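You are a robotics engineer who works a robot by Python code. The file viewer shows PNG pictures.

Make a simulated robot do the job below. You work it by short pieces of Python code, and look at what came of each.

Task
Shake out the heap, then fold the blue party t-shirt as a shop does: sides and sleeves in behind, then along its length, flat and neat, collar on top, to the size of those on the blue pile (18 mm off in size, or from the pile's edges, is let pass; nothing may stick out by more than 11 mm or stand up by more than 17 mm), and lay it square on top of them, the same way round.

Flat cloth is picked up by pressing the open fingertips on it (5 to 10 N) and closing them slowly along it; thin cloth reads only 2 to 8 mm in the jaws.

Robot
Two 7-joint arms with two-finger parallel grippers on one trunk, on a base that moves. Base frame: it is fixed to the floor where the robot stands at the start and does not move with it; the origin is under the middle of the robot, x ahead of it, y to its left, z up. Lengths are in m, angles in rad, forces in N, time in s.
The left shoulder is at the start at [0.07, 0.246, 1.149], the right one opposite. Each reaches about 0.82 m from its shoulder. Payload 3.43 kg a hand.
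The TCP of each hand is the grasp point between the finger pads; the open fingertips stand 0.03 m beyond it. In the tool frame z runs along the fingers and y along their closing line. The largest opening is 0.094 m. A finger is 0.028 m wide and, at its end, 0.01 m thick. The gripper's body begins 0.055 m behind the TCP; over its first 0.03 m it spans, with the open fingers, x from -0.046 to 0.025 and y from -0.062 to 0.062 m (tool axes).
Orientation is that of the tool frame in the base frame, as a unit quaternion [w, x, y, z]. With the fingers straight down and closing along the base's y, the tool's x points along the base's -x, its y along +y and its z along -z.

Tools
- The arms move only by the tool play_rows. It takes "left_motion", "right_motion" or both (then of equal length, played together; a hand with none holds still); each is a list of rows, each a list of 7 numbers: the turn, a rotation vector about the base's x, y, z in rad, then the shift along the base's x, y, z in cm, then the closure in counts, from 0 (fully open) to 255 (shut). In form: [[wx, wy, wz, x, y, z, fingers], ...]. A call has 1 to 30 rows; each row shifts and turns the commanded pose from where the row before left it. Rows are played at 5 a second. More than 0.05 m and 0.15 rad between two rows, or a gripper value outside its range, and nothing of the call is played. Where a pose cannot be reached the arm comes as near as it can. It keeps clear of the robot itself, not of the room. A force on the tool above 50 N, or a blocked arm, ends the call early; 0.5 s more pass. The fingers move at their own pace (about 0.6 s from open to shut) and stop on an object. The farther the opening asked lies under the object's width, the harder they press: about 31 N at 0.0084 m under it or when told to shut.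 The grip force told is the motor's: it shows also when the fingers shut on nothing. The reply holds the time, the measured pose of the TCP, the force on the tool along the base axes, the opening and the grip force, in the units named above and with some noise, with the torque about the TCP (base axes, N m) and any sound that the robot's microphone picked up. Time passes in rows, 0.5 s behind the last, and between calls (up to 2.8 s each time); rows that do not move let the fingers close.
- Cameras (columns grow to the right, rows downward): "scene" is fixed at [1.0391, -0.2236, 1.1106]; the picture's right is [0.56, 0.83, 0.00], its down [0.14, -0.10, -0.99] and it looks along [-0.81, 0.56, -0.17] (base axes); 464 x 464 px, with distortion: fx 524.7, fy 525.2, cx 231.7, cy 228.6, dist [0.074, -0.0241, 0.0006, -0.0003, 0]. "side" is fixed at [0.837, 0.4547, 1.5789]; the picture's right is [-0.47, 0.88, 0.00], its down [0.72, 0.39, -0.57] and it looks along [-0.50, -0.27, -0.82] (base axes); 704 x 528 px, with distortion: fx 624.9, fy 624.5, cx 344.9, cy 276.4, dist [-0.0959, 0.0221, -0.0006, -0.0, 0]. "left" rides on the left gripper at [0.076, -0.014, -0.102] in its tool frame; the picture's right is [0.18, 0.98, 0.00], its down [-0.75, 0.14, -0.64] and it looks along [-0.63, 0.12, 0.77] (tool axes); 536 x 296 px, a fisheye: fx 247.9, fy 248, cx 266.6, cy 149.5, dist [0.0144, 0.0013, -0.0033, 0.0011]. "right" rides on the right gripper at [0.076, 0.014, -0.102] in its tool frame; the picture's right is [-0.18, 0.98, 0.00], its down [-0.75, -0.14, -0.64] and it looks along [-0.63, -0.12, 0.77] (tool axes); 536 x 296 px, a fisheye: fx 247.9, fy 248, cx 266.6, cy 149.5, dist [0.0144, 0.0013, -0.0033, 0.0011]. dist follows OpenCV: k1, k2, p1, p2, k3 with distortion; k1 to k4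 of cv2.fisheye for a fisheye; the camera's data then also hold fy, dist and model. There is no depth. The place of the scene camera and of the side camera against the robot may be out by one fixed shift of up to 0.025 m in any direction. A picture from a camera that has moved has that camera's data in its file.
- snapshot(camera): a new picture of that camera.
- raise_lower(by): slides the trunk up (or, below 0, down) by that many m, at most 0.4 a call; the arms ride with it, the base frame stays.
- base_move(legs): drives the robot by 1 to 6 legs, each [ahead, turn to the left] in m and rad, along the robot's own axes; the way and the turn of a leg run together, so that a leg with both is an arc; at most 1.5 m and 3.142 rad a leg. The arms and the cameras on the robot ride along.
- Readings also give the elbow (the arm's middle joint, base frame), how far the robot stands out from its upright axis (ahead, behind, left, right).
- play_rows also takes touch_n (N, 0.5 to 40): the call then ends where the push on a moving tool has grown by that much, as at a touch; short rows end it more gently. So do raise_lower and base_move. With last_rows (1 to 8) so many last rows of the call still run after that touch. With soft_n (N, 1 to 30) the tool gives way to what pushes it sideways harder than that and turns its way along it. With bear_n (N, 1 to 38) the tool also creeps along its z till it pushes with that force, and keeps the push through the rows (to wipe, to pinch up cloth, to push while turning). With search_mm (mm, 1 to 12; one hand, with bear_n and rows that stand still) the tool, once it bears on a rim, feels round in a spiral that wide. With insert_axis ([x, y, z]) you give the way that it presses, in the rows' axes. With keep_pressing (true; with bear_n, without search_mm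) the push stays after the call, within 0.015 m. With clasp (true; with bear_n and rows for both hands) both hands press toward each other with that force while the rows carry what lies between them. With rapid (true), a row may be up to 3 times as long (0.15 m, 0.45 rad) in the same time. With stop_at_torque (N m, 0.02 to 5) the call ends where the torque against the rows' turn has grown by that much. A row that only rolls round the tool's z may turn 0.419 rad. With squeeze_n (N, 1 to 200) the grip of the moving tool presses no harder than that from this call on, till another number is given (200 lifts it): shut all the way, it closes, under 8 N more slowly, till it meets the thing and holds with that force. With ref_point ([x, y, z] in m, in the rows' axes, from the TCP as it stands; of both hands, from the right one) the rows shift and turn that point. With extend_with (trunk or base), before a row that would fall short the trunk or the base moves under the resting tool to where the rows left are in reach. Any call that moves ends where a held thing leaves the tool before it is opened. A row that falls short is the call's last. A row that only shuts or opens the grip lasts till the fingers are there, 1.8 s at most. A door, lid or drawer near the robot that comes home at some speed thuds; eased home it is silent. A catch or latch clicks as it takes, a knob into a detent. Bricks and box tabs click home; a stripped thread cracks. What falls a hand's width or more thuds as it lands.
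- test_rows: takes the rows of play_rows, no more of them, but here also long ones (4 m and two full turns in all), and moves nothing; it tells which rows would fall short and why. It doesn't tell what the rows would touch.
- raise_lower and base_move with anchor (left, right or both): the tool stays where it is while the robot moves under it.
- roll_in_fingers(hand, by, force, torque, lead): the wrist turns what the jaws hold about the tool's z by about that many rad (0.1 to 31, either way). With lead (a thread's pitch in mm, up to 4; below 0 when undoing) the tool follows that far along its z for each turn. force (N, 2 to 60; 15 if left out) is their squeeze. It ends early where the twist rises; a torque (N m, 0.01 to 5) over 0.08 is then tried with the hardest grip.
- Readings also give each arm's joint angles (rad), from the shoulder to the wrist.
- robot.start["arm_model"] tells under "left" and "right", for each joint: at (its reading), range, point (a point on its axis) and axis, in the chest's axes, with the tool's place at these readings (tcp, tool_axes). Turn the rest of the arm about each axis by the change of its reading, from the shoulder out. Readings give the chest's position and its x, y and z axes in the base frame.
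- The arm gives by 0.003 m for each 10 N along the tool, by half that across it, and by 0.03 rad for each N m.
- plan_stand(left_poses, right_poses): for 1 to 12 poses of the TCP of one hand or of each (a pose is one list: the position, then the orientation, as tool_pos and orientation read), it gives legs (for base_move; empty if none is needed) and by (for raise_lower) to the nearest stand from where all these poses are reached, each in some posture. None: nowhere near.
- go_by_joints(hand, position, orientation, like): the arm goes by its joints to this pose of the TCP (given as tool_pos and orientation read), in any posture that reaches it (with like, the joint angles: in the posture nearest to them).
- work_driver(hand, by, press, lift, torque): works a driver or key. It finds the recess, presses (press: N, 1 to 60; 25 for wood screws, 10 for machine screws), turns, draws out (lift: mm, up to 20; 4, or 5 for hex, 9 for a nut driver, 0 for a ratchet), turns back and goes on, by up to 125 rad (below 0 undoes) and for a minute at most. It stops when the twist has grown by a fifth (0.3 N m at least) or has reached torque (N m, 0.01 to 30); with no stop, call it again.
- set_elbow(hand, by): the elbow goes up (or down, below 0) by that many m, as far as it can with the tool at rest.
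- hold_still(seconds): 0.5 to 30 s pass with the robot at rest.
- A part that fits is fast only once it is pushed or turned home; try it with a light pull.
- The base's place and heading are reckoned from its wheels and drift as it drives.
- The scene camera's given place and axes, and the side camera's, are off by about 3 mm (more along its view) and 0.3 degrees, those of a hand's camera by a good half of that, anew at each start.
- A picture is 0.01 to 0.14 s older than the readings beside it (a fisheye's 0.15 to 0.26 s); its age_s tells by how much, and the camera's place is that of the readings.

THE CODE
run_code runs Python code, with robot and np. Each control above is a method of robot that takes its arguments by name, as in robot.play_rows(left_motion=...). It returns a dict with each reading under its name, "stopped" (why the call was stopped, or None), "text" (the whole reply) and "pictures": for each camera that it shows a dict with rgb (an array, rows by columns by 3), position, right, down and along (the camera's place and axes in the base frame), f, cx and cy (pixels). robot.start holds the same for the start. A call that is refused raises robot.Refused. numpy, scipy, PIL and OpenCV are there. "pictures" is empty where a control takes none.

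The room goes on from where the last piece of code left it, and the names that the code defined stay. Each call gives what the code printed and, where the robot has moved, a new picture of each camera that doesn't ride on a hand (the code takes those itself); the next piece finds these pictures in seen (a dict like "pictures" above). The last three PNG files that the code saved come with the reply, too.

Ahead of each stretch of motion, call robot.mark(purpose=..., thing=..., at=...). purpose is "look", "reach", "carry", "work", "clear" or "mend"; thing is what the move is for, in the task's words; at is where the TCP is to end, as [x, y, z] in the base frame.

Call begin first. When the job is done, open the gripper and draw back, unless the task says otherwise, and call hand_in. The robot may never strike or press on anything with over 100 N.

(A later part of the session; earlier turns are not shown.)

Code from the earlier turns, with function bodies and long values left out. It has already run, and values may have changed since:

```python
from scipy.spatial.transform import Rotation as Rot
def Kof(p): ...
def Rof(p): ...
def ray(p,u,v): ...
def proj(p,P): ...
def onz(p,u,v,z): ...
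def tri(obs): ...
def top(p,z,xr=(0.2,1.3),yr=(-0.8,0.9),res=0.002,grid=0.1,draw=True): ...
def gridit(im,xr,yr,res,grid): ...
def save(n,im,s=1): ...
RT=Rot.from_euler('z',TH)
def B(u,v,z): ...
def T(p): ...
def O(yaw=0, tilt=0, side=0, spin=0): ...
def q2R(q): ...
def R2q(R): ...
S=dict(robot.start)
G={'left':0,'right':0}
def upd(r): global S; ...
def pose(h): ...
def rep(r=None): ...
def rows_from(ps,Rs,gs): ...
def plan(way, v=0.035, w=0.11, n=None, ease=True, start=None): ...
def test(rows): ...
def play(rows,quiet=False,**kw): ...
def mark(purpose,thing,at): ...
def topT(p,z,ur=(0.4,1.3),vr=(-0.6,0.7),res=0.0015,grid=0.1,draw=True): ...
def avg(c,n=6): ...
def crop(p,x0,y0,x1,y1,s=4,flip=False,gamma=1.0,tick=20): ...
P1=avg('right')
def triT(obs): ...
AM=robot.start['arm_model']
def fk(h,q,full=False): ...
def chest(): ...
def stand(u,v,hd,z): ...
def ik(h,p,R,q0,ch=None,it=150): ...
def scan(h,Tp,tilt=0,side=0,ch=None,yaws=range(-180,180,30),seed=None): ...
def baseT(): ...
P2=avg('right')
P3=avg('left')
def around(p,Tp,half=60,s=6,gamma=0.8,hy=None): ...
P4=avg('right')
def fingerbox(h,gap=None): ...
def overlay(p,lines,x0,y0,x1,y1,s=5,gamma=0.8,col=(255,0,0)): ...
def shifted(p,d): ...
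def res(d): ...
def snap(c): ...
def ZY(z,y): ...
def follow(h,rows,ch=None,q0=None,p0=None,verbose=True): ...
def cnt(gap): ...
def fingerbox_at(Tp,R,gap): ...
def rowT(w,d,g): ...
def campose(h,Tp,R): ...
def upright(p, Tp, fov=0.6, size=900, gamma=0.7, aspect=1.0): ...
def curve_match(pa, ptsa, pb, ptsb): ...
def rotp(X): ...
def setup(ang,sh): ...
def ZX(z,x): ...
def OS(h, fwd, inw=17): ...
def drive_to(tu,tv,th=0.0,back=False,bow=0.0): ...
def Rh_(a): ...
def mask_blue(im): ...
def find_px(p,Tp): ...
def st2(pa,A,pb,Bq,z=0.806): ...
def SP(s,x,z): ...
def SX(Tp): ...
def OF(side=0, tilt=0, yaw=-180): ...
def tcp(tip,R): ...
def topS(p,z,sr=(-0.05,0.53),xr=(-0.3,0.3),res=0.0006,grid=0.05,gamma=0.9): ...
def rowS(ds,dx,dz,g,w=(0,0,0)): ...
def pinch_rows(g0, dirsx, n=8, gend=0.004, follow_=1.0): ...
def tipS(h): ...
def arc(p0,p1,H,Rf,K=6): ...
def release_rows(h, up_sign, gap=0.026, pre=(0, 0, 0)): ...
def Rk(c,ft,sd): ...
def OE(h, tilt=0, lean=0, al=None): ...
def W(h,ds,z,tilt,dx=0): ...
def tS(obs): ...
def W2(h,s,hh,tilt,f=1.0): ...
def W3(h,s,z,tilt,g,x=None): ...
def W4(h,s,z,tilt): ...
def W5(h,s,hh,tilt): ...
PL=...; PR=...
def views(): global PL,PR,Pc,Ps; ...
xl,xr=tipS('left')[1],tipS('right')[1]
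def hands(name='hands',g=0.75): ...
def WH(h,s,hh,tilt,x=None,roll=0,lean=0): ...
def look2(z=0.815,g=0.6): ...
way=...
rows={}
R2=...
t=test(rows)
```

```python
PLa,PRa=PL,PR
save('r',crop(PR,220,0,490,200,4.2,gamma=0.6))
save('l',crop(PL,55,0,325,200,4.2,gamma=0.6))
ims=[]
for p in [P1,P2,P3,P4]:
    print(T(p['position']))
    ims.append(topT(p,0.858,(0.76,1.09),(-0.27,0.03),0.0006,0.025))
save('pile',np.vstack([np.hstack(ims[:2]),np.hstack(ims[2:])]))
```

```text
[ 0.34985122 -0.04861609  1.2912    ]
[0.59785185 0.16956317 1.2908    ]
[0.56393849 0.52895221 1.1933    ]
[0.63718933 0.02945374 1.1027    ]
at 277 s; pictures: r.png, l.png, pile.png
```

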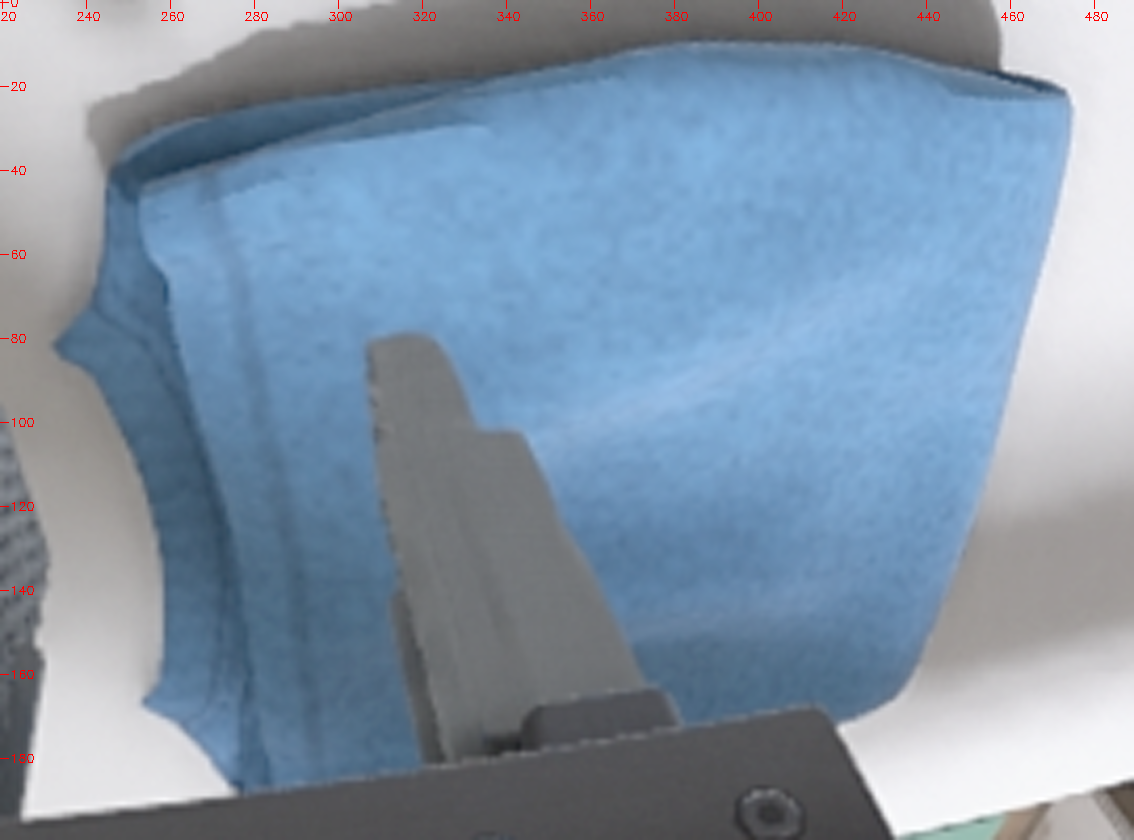

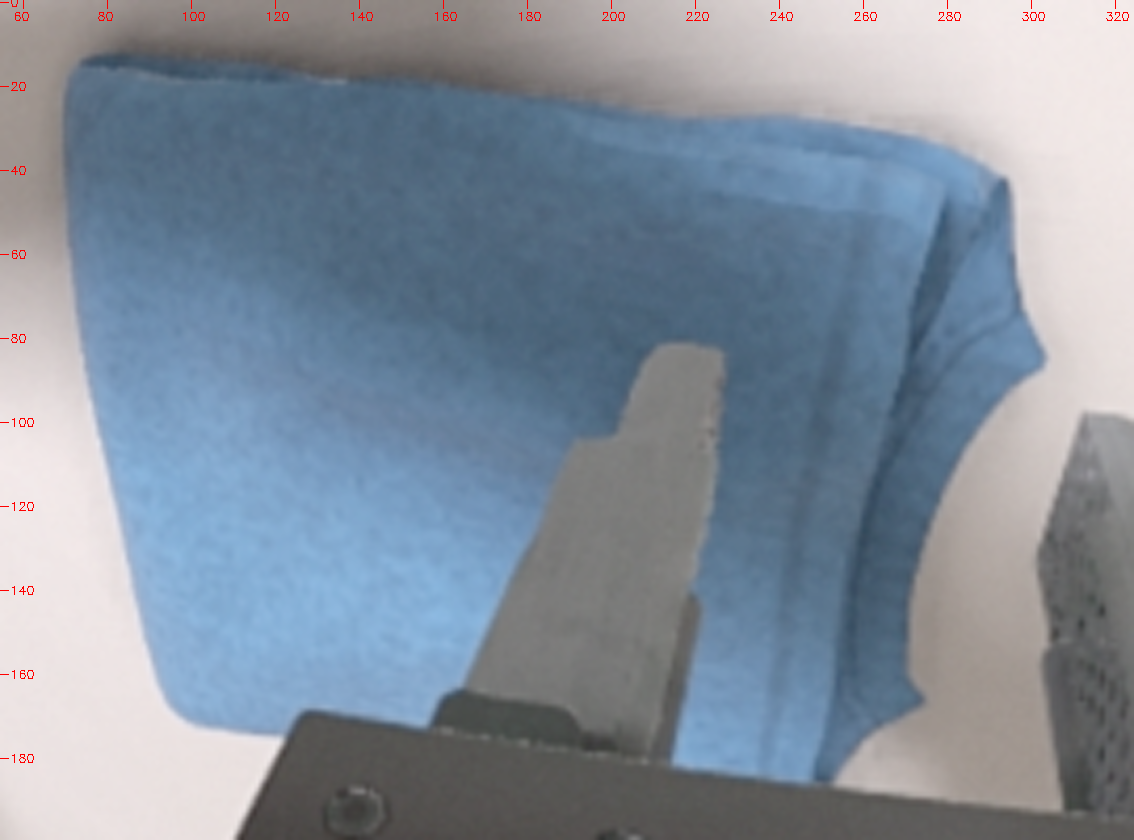

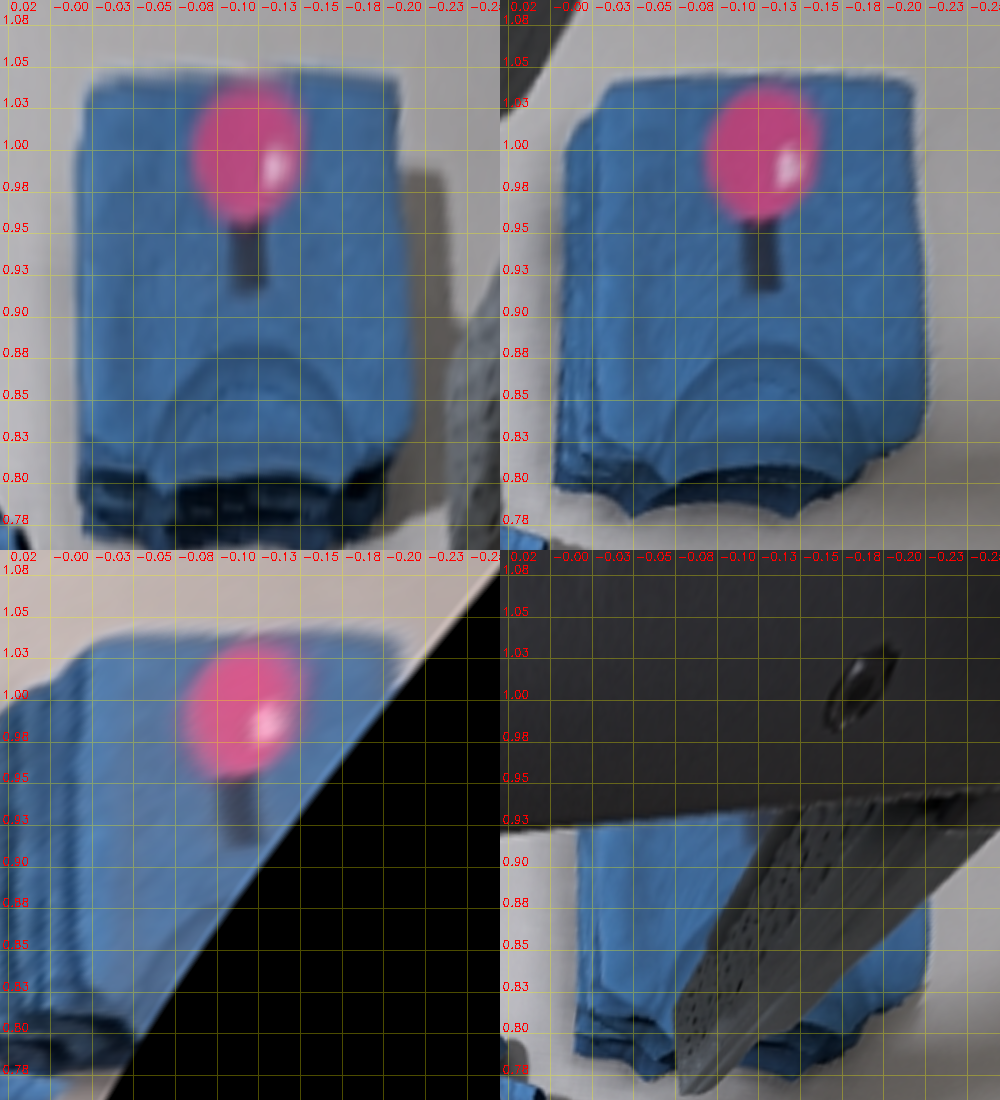

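```python
print('tipL',tS([(PL,303,84.5),(PR,253.5,166.5)]))
print('tipR',tS([(PL,274.5,166),(PR,232.5,82)]))
print('foldR',tS([(PL,96,169),(PR,473,23)]))
print('foldL',tS([(PL,74,17),(PR,434,165)]))
for nm,p,u,v in [('shL',PL,294,42),('hemL',PL,279,43),('shR',PR,245,41),('hemR',PR,253,44),('bulge',PR,400,10),('Ledge',PL,160,20),('Ledge2',PL,90,13)]:
    print(nm,[SX(T(onz(p,u,v,z))).round(3) for z in (0.81,0.825)])
print(baseT(),S['chest position'])
print(AM['left']['range'])
print(S['text'])
```

```text
tipL (array([-0.0026,  0.058 ,  0.8025]), [0.0007, 0.0007])
tipR (array([ 0.0016, -0.0515,  0.8009]), [0.0009, 0.0009])
foldR (array([ 0.2388, -0.0941,  0.8326]), [0.0009, 0.0009])
foldL (array([0.2368, 0.1029, 0.8203]), [0.0039, 0.0039])
shL [array([0.017, 0.098, 0.81 ]), array([0.018, 0.101, 0.825])]
hemL [array([0.029, 0.094, 0.81 ]), array([0.029, 0.098, 0.825])]
shR [array([ 0.022, -0.09 ,  0.81 ]), array([ 0.023, -0.094,  0.825])]
hemR [array([ 0.028, -0.086,  0.81 ]), array([ 0.028, -0.09 ,  0.825])]
bulge [array([ 0.165, -0.1  ,  0.81 ]), array([ 0.155, -0.103,  0.825])]
Ledge [array([0.136, 0.099, 0.81 ]), array([0.129, 0.103, 0.825])]
Ledge2 [array([0.218, 0.105, 0.81 ]), array([0.204, 0.108, 0.825])]
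(np.float64(0.3801400931625554), np.float64(0.27685064487980454), 0.062) [0.3168, 0.3501, 1.1739]
[[-1.15192, 2.96706], [-0.40143, 2.56563], [-2.56563, 2.56563], [0.03491, 2.51327], [-2.86234, 2.86234], [-2.86234, 2.86234], [-3.00197, 3.00197]]
clock: 277.1
left_tool_pos: [0.8644, 0.5535, 0.9153]
left_orientation: [-0.023, 0.581, 0.813, -0.03]
left_force: [0.4, -0.8, -0.2]
left_torque: [0.11, 0.06, 0.02]
left_finger_gap: 0.0503
left_gripper_force: 0.1
left_joint angles: [1.62, 0.222, 1.265, 1.101, -0.836, -1.649, -0.168]
left_elbow: [0.59, 0.7149, 1.179]
right_tool_pos: [0.9084, 0.423, 0.9154]
right_orientation: [0.028, 0.812, -0.583, -0.021]
right_force: [0.7, 0.0, -0.3]
right_torque: [-0.01, 0.09, 0.03]
right_finger_gap: 0.0496
right_gripper_force: 0.0
right_joint angles: [1.607, 0.274, 1.285, 1.105, 1.276, 1.669, 1.799]
right_elbow: [0.738, 0.1541, 1.176]
left joints allow a turn about the tool's z of: [2.967, -3.84]
right joints allow a turn about the tool's z of: [1.222, -4.712]
trunk travel left (down, up): [-0.755, 0.085]
robot x, y, heading: [0.3186, 0.3459, 0.259]
stands out: [0.65, 0.27, 0.36, 0.37]
chest position: [0.3168, 0.3501, 1.1739]
chest axes: [[0.9662, 0.2577, -0.0003], [-0.2577, 0.9662, -0.0002], [0.0003, 0.0003, 1.0]]
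at 277 s; pictures: none, as the robot has not moved
```

```python
HS=0.0725; VC=-0.119
def layway(uf=1.042,zp=0.866,Lr=0.195,vc=VC,tilts=(8,12,25,40,54,62),angs=(None,90,68,45,22,2),al=0):
    way={'left':[],'right':[]}
    for a,t in zip(angs,tilts):
        for h,sg in (('left',1),('right',-1)):
            R=OE(h,t,0,al)
            if a is None: tip=np.array([uf,vc+sg*HS,zp+Lr+0.04])
            else: tip=np.array([uf-Lr*np.cos(np.radians(a)),vc+sg*HS,zp+Lr*np.sin(np.radians(a))])
            way[h].append((tcp(tip,R),R))
    return way
way=layway()
def evalstand(u,v,hd,z,verbose=False):
    ch=stand(u,v,hd,z); out=[]
    for h in ['left','right']:
        q=np.array(S[h+'_joint angles']); worst=0; q4=9; elmin=9; q2=9
        for tp,R in way[h]:
            q,e,el=ik(h,B(*tp),R,q,ch); worst=max(worst,e); q4=min(q4,q[3]); elmin=min(elmin,el[1]); q2=min(q2,q[1])
            if verbose: print(h,q.round(2),el.round(2),round(e,4))
        out+= [round(worst,3),round(q4,2),round(q2,2),round(elmin,2)]
    return out
for u,v,hd in [(0.41,0.07,-15),(0.43,0.07,-15),(0.43,0.10,-18),(0.43,0.13,-20),(0.43,0.03,-10),(0.41,-0.02,-8),(0.43,0.18,-25),(0.43,0.25,-30)]:
    for z in (1.175,1.24):
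        print(u,v,hd,z,evalstand(u,v,hd,z))
```

```text
0.41 0.07 -15 1.175 [np.float64(0.0), np.float64(0.83), np.float64(-0.37), np.float64(0.11), np.float64(0.0), np.float64(0.59), np.float64(0.06), np.float64(-0.46)]
0.41 0.07 -15 1.24 [np.float64(0.0), np.float64(0.94), np.float64(-0.37), np.float64(0.1), np.float64(0.0), np.float64(0.75), np.float64(0.14), np.float64(-0.45)]
0.43 0.07 -15 1.175 [np.float64(0.0), np.float64(0.97), np.float64(-0.37), np.float64(0.1), np.float64(0.0), np.float64(0.83), np.float64(0.19), np.float64(-0.47)]
0.43 0.07 -15 1.24 [np.float64(0.0), np.float64(1.07), np.float64(-0.37), np.float64(0.1), np.float64(0.0), np.float64(0.95), np.float64(0.24), np.float64(-0.46)]
0.43 0.1 -18 1.175 [np.float64(0.0), np.float64(0.93), np.float64(-0.37), np.float64(0.12), np.float64(0.0), np.float64(0.67), np.float64(0.1), np.float64(-0.44)]
0.43 0.1 -18 1.24 [np.float64(0.0), np.float64(1.03), np.float64(-0.37), np.float64(0.11), np.float64(0.0), np.float64(0.81), np.float64(0.17), np.float64(-0.43)]
0.43 0.13 -20 1.175 [np.float64(0.0), np.float64(0.83), np.float64(-0.37), np.float64(0.13), np.float64(0.0), np.float64(0.48), np.float64(0.01), np.float64(-0.41)]
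0.43 0.13 -20 1.24 [np.float64(0.0), np.float64(0.95), np.float64(-0.37), np.float64(0.13), np.float64(0.0), np.float64(0.68), np.float64(0.11), np.float64(-0.41)]
0.43 0.03 -10 1.175 [np.float64(0.0), np.float64(0.98), np.float64(-0.37), np.float64(0.09), np.float64(0.008), np.float64(1.02), np.float64(0.3), np.float64(-0.49)]
0.43 0.03 -10 1.24 [np.float64(0.0), np.float64(1.08), np.float64(-0.37), np.float64(0.09), np.float64(0.0), np.float64(1.11), np.float64(0.35), np.float64(-0.48)]
0.41 -0.02 -8 1.175 [np.float64(0.0), np.float64(0.97), np.float64(-0.16), np.float64(0.11), np.float64(0.0), np.float64(0.88), np.float64(0.18), np.float64(-0.5)]
0.41 -0.02 -8 1.24 [np.float64(0.0), np.float64(1.07), np.float64(-0.16), np.float64(0.11), np.float64(0.0), np.float64(0.99), np.float64(0.24), np.float64(-0.49)]
0.43 0.18 -25 1.175 [np.float64(0.0), np.float64(0.7), np.float64(-0.37), np.float64(0.15), np.float64(0.022), np.float64(0.27), np.float64(-0.13), np.float64(-0.36)]
0.43 0.18 -25 1.24 [np.float64(0.0), np.float64(0.83), np.float64(-0.37), np.float64(0.15), np.float64(0.251), np.float64(0.06), np.float64(-0.21), np.float64(-0.19)]
0.43 0.25 -30 1.175 [np.float64(0.008), np.float64(0.19), np.float64(-0.37), np.float64(0.19), np.float64(0.055), np.float64(0.31), np.float64(-0.12), np.float64(-0.21)]
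0.43 0.25 -30 1.24 [np.float64(0.0), np.float64(0.38), np.float64(-0.37), np.float64(0.19), np.float64(0.202), np.float64(0.06), np.float64(-0.18), np.float64(-0.14)]
at 277 s; pictures: none, as the robot has not moved
```

```python
G0=0.062; XP={'left':0.076,'right':-0.069}; SPN={'left':0.050,'right':0.053}
way={}
for h in ['left','right']:
    R=OE(h,-6)
    way[h]=[(tcp(SP(SPN[h]-G0/2,XP[h],0.845),R),R,cnt(G0)),(tcp(SP(SPN[h]-G0/2,XP[h],0.811),R),R,cnt(G0))]
rows=plan(way,v=0.018)
t=test(rows); print(len(rows['left']),t)
if t.startswith('every'):
    mark('reach','blue party t-shirt',way['right'][-1][0])
    play(rows,quiet=True)
    print(tipS('left'),tipS('right'),S['left_force'],S['right_force'])
    r=play({h:[[0,0,0,0,0,0,cnt(G0)]]*6 for h in way},quiet=True,bear_n=7)
    print(S['left_force'],S['right_force'],S['left_torque'],S['right_torque']); look2(0.808)
```

```text
6 every row is in reach
[0.0186893  0.07586499 0.81115476] [ 0.02209946 -0.06903145  0.81065627] [0.5, 0.1, 0.1] [0.7, -0.5, -0.4]
[1.6, -0.4, 4.6] [1.6, -0.2, 6.2] [0.02, 0.21, 0.04] [0.02, 0.21, 0.04]
[0.0196405  0.07601422 0.80485805] [ 0.02316615 -0.06941814  0.80416496] 0.0604 0.0606
at 281 s; pictures: scene, side, hands.png, tops.png
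```

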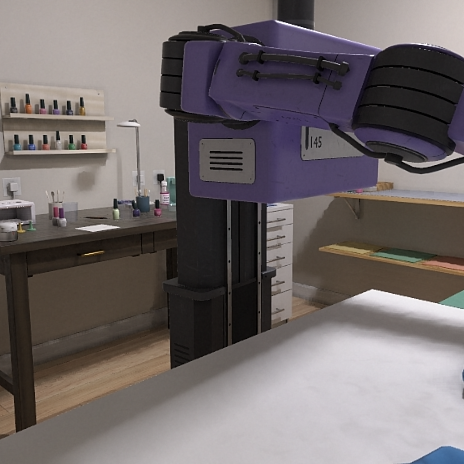

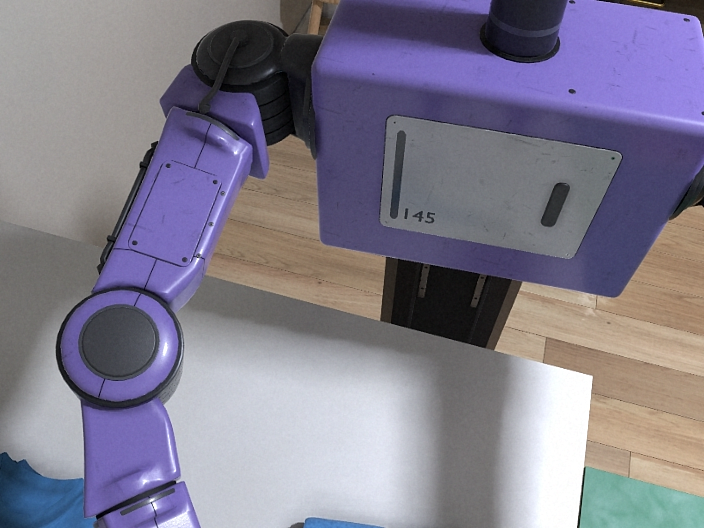

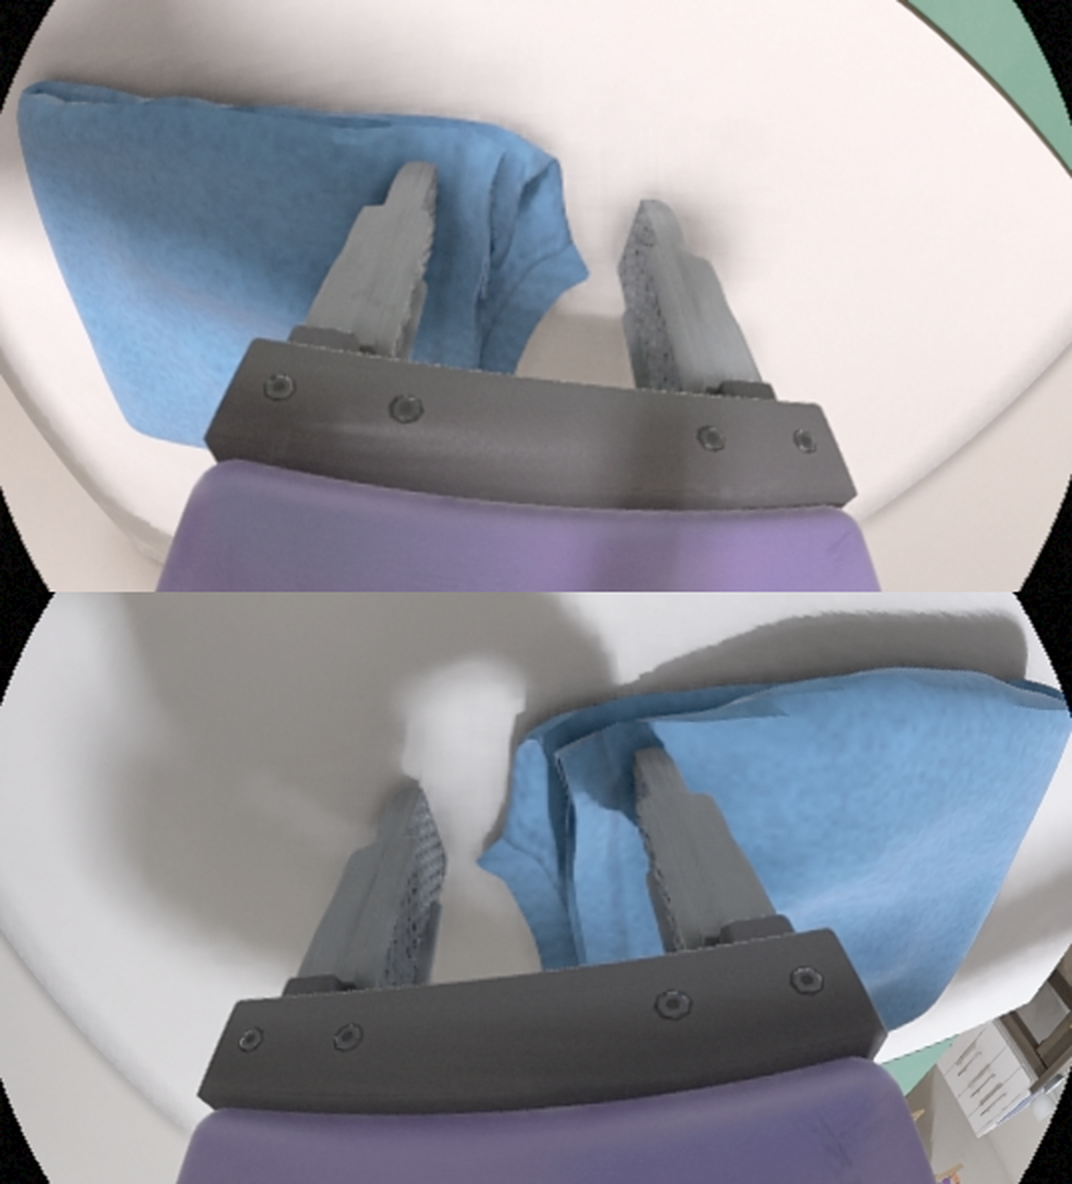

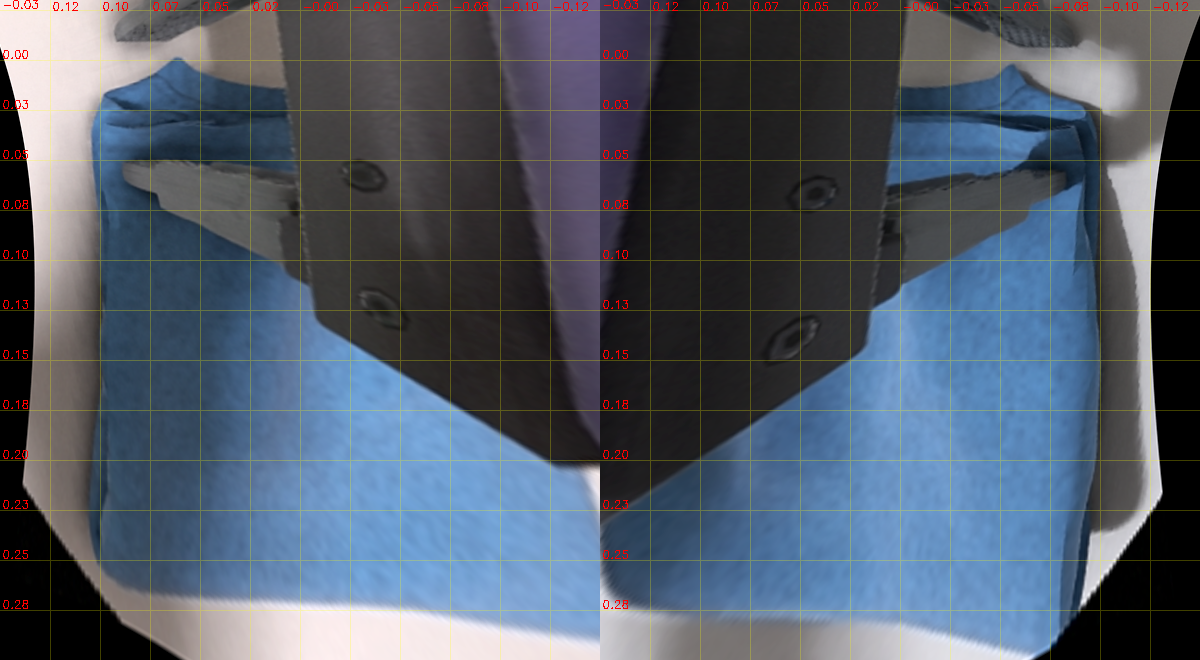

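```python
def pinch2(h,g0,dt=-4,n=9,gend=0.010):
    p,R0=pose(h); back=B(*(SP(1,0,0)-SP(0,0,0))); sg=np.sign(R0.apply([0,1,0])@back)
    ax=(OE(h,1)*OE(h,0).inv()).as_rotvec()   # per degree of tilt
    gaps=np.r_[np.linspace(g0,0.016,n+1)[1:],0.0]; real=np.r_[g0,gaps[:-1],gend]
    tl=dt*np.clip((g0-real)/(g0-0.035),0,1)
    Rs=[Rot.from_rotvec(ax*t)*R0 for t in tl]
    P=[-R.apply([0,sg*g/2,0.03]) for R,g in zip(Rs,real)]
    gl=[cnt(g0)]+[cnt(x) for x in gaps]; rows=[]
    for k,g in enumerate(gl):
        if k<len(P)-1: rows.append([*map(float,(Rs[k+1]*Rs[k].inv()).as_rotvec()),*map(float,100*(P[k+1]-P[k])),g])
        else: rows.append([0,0,0,0,0,0,g])
    return rows+[[0,0,0,0,0,0,255]]*2
rows={h:pinch2(h,0.061) for h in ['left','right']}
print(np.round(rows['left'],3)); t=test(rows); print(t)
if t.startswith('every'):
    mark('reach','blue party t-shirt',tcp(SP(0.047,-0.069,0.807),OE('right',-10)))
    play(rows,quiet=True,bear_n=7)
    print(S['left_force'],S['right_force'],S['left_gripper_force'],S['right_gripper_force']); look2(0.81)
```

```text
[[-4.00e-03  1.30e-02 -0.00e+00 -2.01e-01 -6.90e-02 -1.60e-02  9.00e+01]
 [-4.00e-03  1.30e-02  0.00e+00 -2.01e-01 -6.90e-02 -1.00e-02  1.03e+02]
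 [-4.00e-03  1.30e-02  0.00e+00 -2.01e-01 -6.80e-02 -4.00e-03  1.17e+02]
 [-4.00e-03  1.30e-02 -0.00e+00 -2.00e-01 -6.80e-02  2.00e-03  1.30e+02]
 [-4.00e-03  1.30e-02 -0.00e+00 -2.00e-01 -6.80e-02  9.00e-03  1.44e+02]
 [-1.00e-03  3.00e-03  0.00e+00 -2.26e-01 -7.70e-02  3.70e-02  1.57e+02]
 [ 0.00e+00  0.00e+00  0.00e+00 -2.33e-01 -7.90e-02  4.30e-02  1.71e+02]
 [ 0.00e+00  0.00e+00  0.00e+00 -2.33e-01 -7.90e-02  4.30e-02  1.84e+02]
 [ 0.00e+00  0.00e+00  0.00e+00 -2.33e-01 -7.90e-02  4.30e-02  1.98e+02]
 [ 0.00e+00  0.00e+00  0.00e+00 -2.80e-01 -9.50e-02  5.10e-02  2.12e+02]
 [ 0.00e+00  0.00e+00  0.00e+00  0.00e+00  0.00e+00  0.00e+00  2.55e+02]
 [ 0.00e+00  0.00e+00  0.00e+00  0.00e+00  0.00e+00  0.00e+00  2.55e+02]
 [ 0.00e+00  0.00e+00  0.00e+00  0.00e+00  0.00e+00  0.00e+00  2.55e+02]]
every row is in reach
[1.4, 0.5, 8.6] [1.4, 0.4, 7.1] 19.6 22.6
[0.04535303 0.07547179 0.80923576] [ 0.04835861 -0.06874394  0.80773576] 0.0067 0.0072
at 286 s; pictures: scene, side, hands.png, tops.png
```

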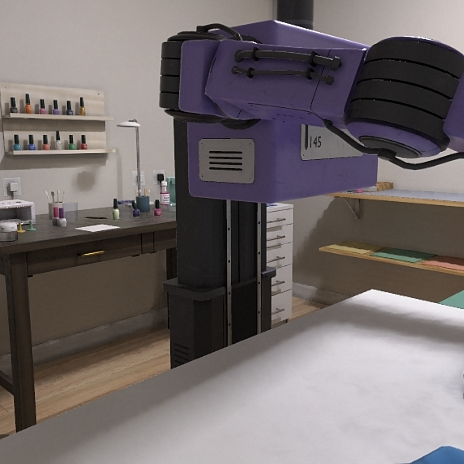

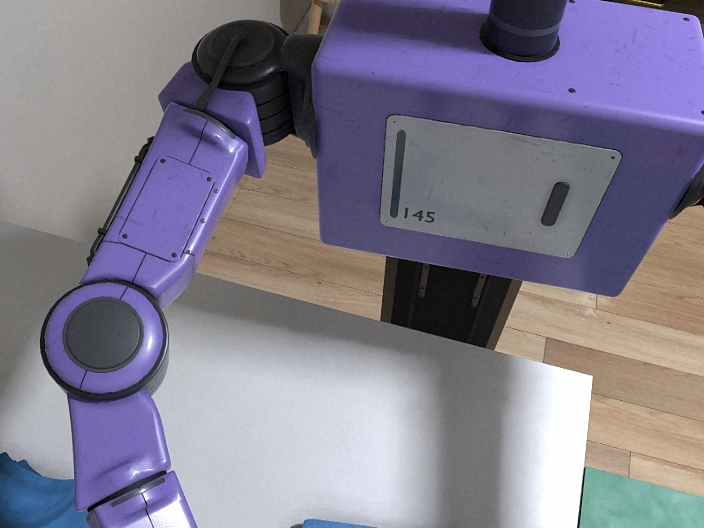

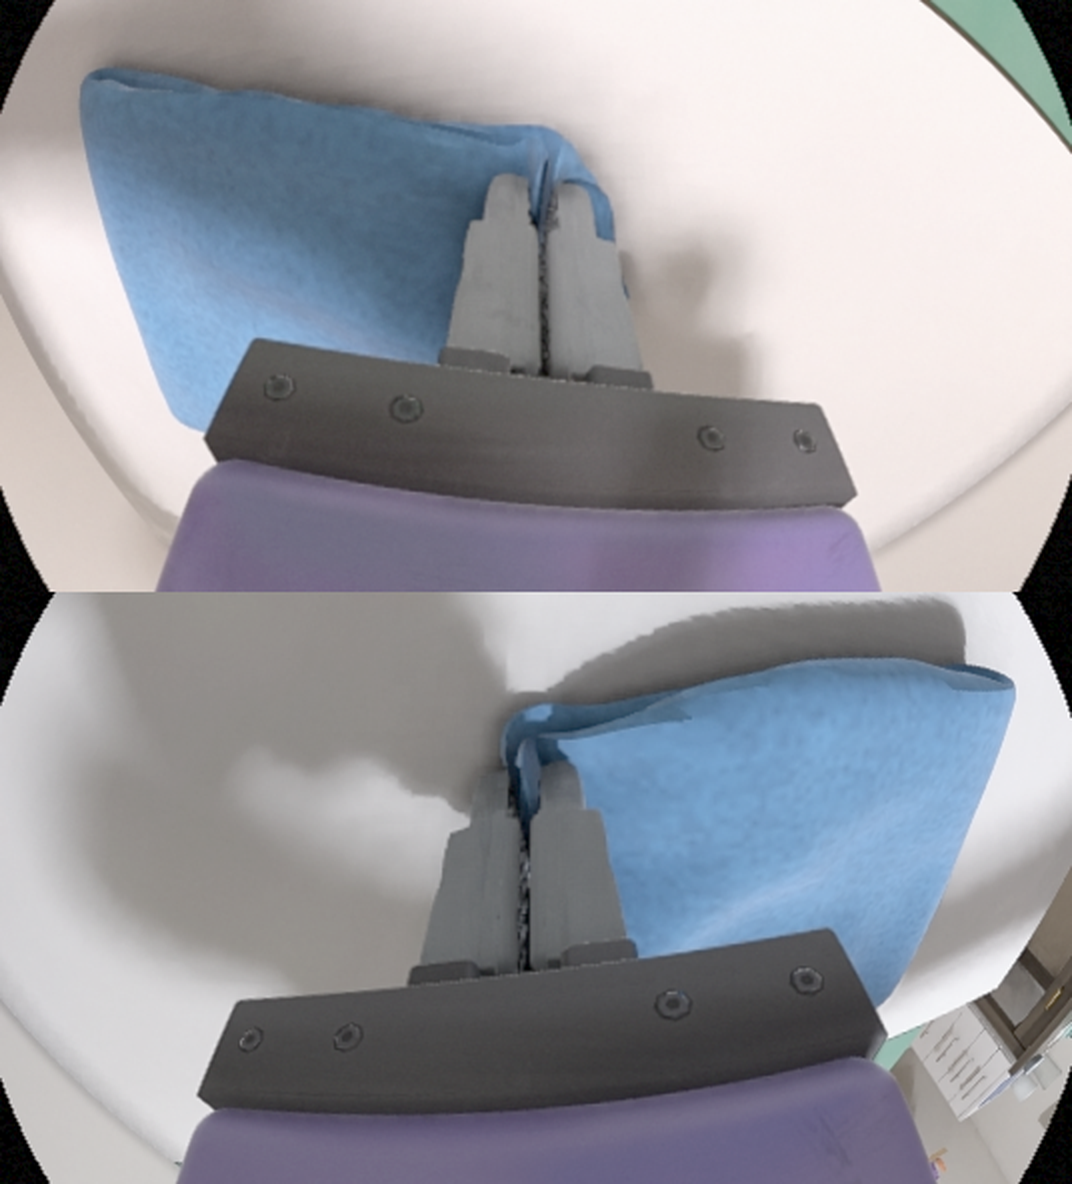

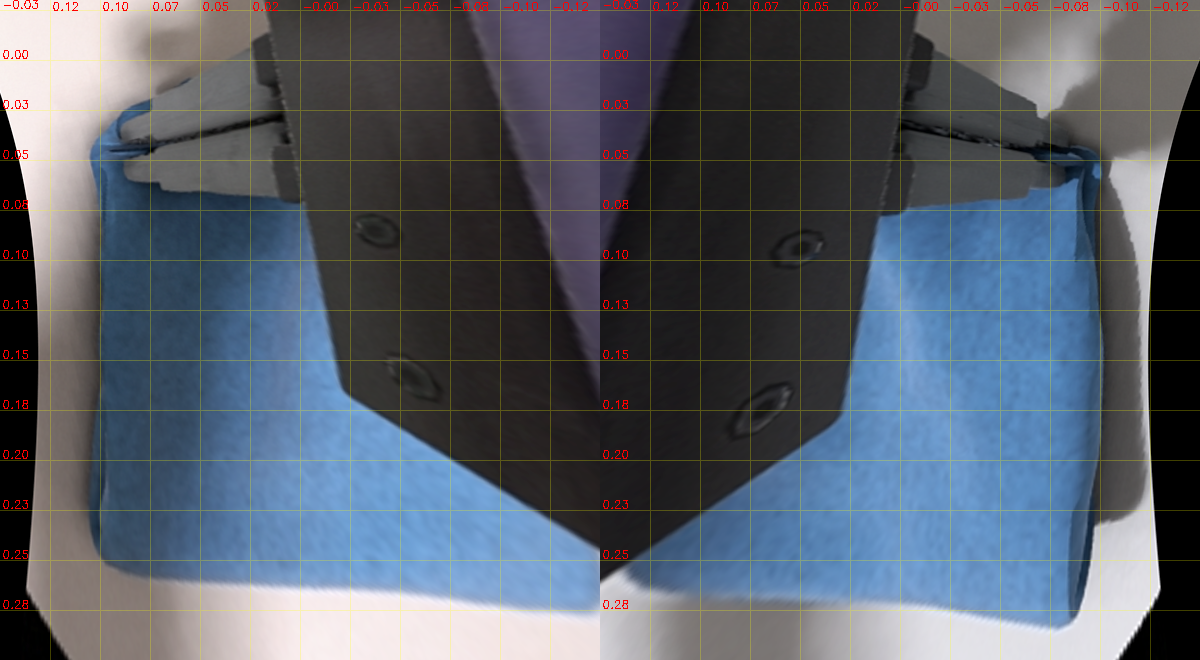

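```python
PL=avg('left',6); PR=avg('right',6)
save('g',np.hstack([crop(PL,230,50,330,160,6,gamma=0.6),crop(PR,215,45,315,155,6,gamma=0.5)]))
```

```text
at 286 s; pictures: g.png
```

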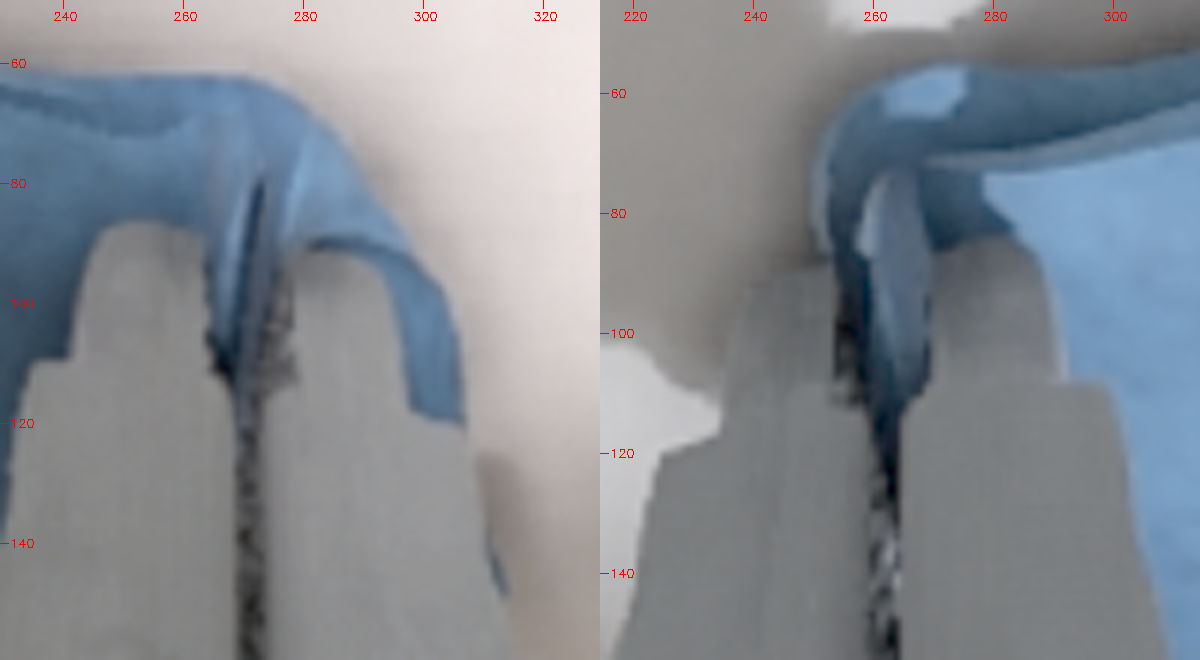

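```python
def pinrows(h,gaps,tilts,lag=True):
    # pin (near) finger's tip stays; gaps and tilt changes (deg) listed from the present state
    p,R0=pose(h); back=B(*(SP(1,0,0)-SP(0,0,0))); sg=np.sign(R0.apply([0,1,0])@back)
    ax=(OE(h,1)*OE(h,0).inv()).as_rotvec()
    Rs=[Rot.from_rotvec(ax*t)*R0 for t in tilts]
    P=[-R.apply([0,sg*g/2,0.03]) for R,g in zip(Rs,gaps)]
    gl=[G[h]]+[cnt(x) for x in gaps[1:]]; rows=[]
    for k,g in enumerate(gl):
        if k<len(P)-1: rows.append([*map(float,(Rs[k+1]*Rs[k].inv()).as_rotvec()),*map(float,100*(P[k+1]-P[k])),g])
        else: rows.append([0,0,0,0,0,0,g])
    return rows
gaps=[0.007,0.018,0.030,0.042,0.054,0.064,0.064,0.064]
tl=[0,3,6,8,8,7,4,1.5]
rows={'left':pinrows('left',gaps,tl)}
t=test(rows); print(t)
if t.startswith('every'):
    mark('mend','blue party t-shirt',tcp(SP(0.018,0.076,0.805),OE('left',-8.5)))
    play(rows,quiet=True)
    print(S['left_force'],S['left_torque'],S['right_force']); look2(0.808)
    save('g',crop(PL,190,40,360,170,6,gamma=0.6))
```

```text
every row is in reach
[-2.5, 0.0, 8.9] [0.15, -0.05, 0.08] [1.7, -0.2, 6.6]
[0.01717085 0.07578064 0.80530994] [ 0.04859363 -0.06861958  0.8079274 ] 0.064 0.007
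at 288 s; pictures: scene, side, hands.png, tops.png, g.png
```

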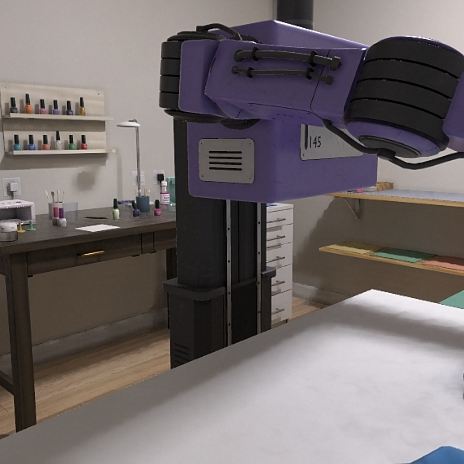

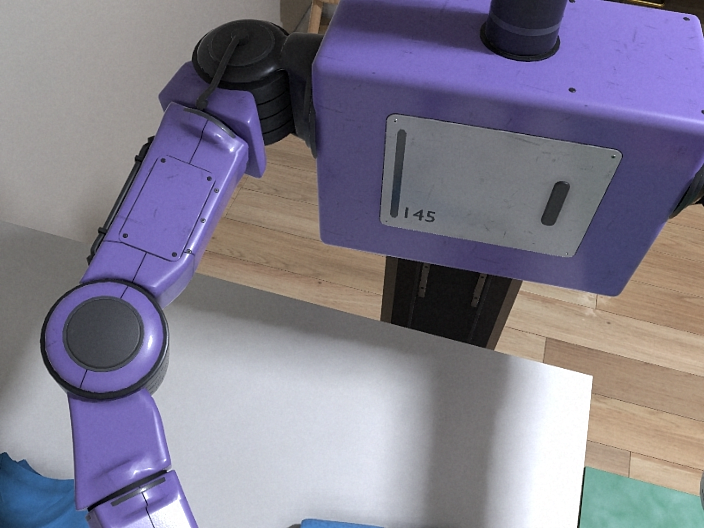

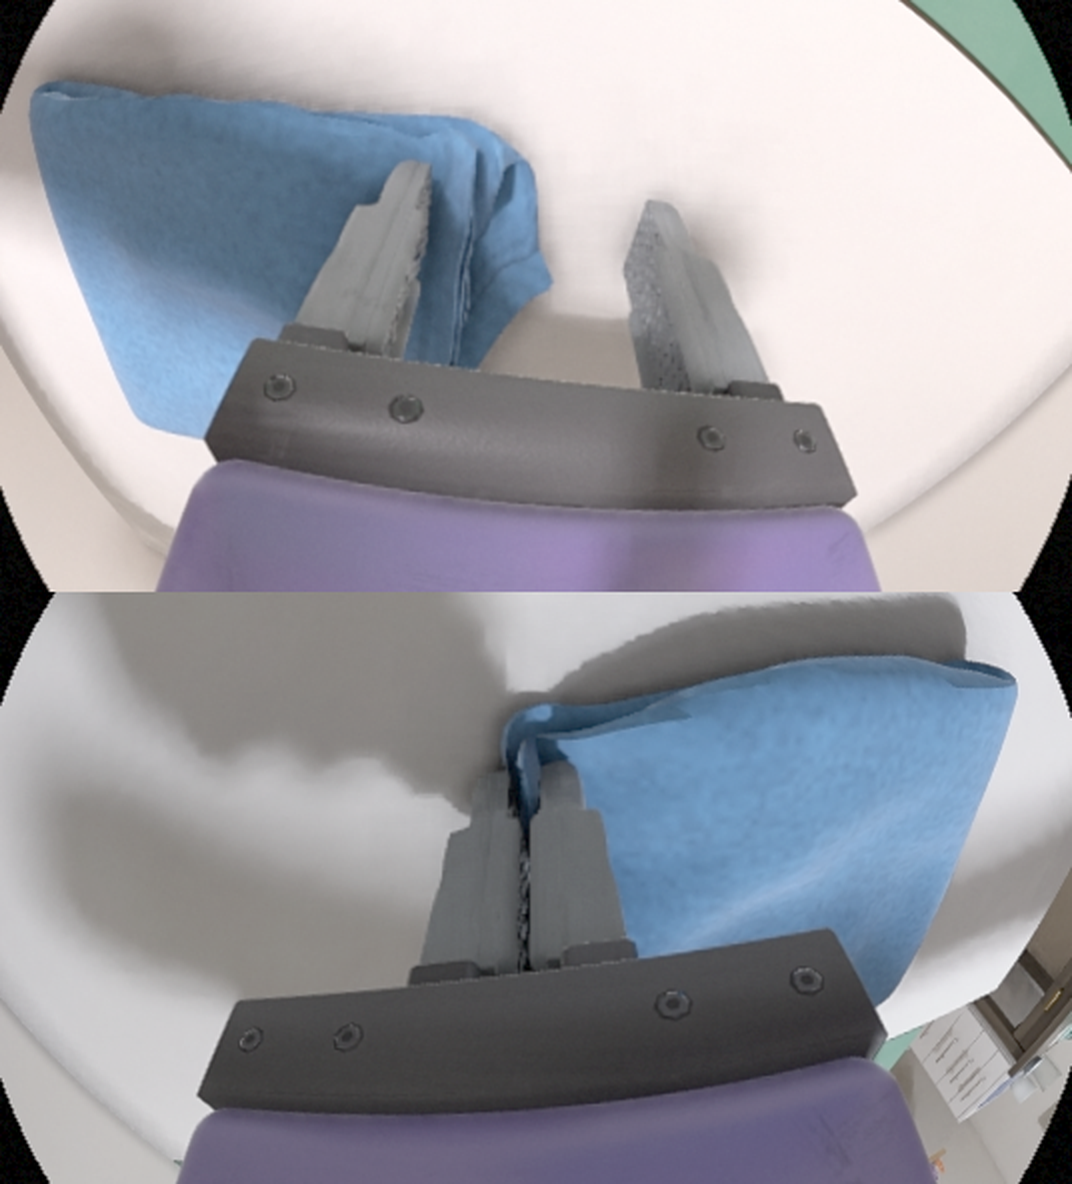

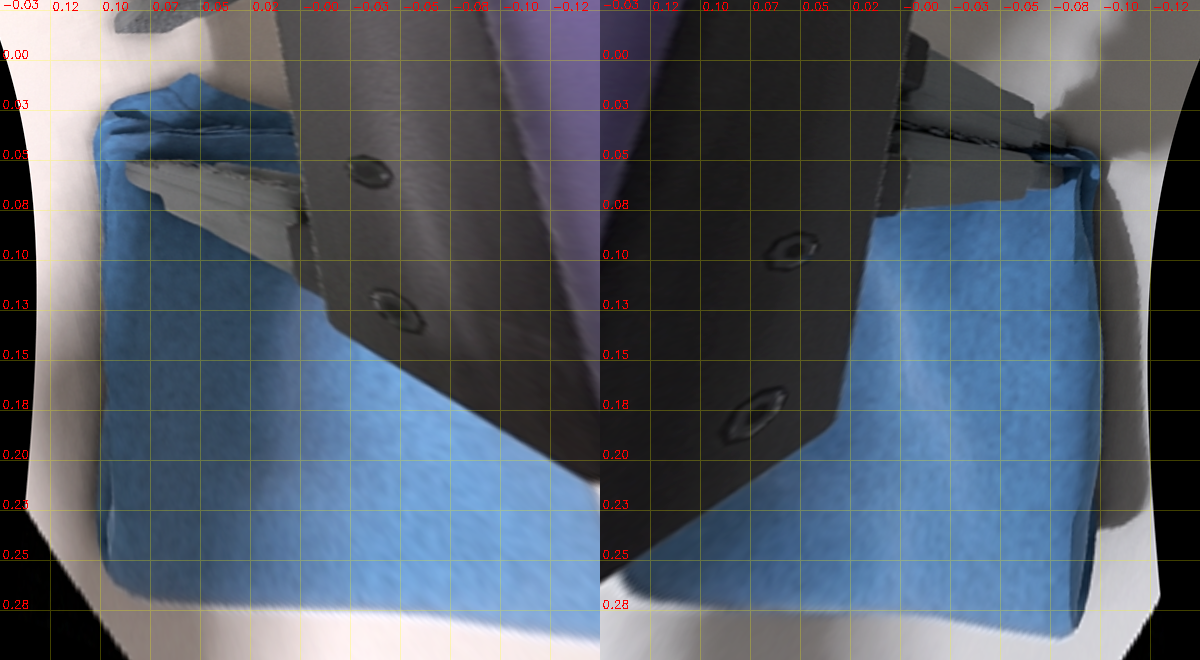

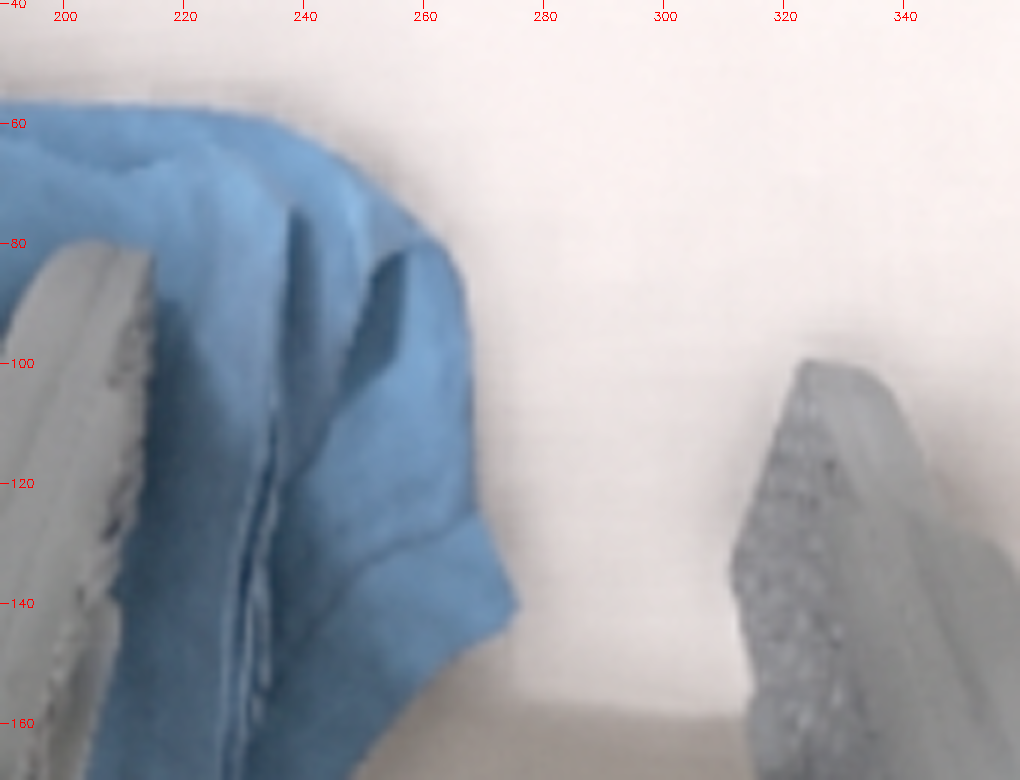

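```python
gaps=[0.064,0.056,0.048,0.042,0.036,0.031,0.026,0.021,0.016,0.008]
tl=-(np.array([8.5,9.6,11,12.6,14.5,16.5,18.3,18.5,17,13])-8.5)
r=pinrows('left',gaps,tl); r[-1][6]=255
rows={'left':r+[[0,0,0,0,0,0,255]]*2}
t=test(rows); print(t)
if t.startswith('every'):
    mark('mend','blue party t-shirt',tcp(SP(0.046,0.076,0.809),OE('left',-13)))
    play(rows,quiet=True,bear_n=8)
    print(S['left_force'],S['left_gripper_force'],S['right_force']); look2(0.808)
    save('g',crop(PL,190,40,360,170,6,gamma=0.6))
```

```text
every row is in reach
[1.3, -0.4, 7.8] 25.9 [1.3, 0.0, 7.2]
[0.04519898 0.07551108 0.80835344] [ 0.04841994 -0.0686242   0.80783556] 0.0066 0.0072
at 291 s; pictures: scene, side, hands.png, tops.png, g.png
```

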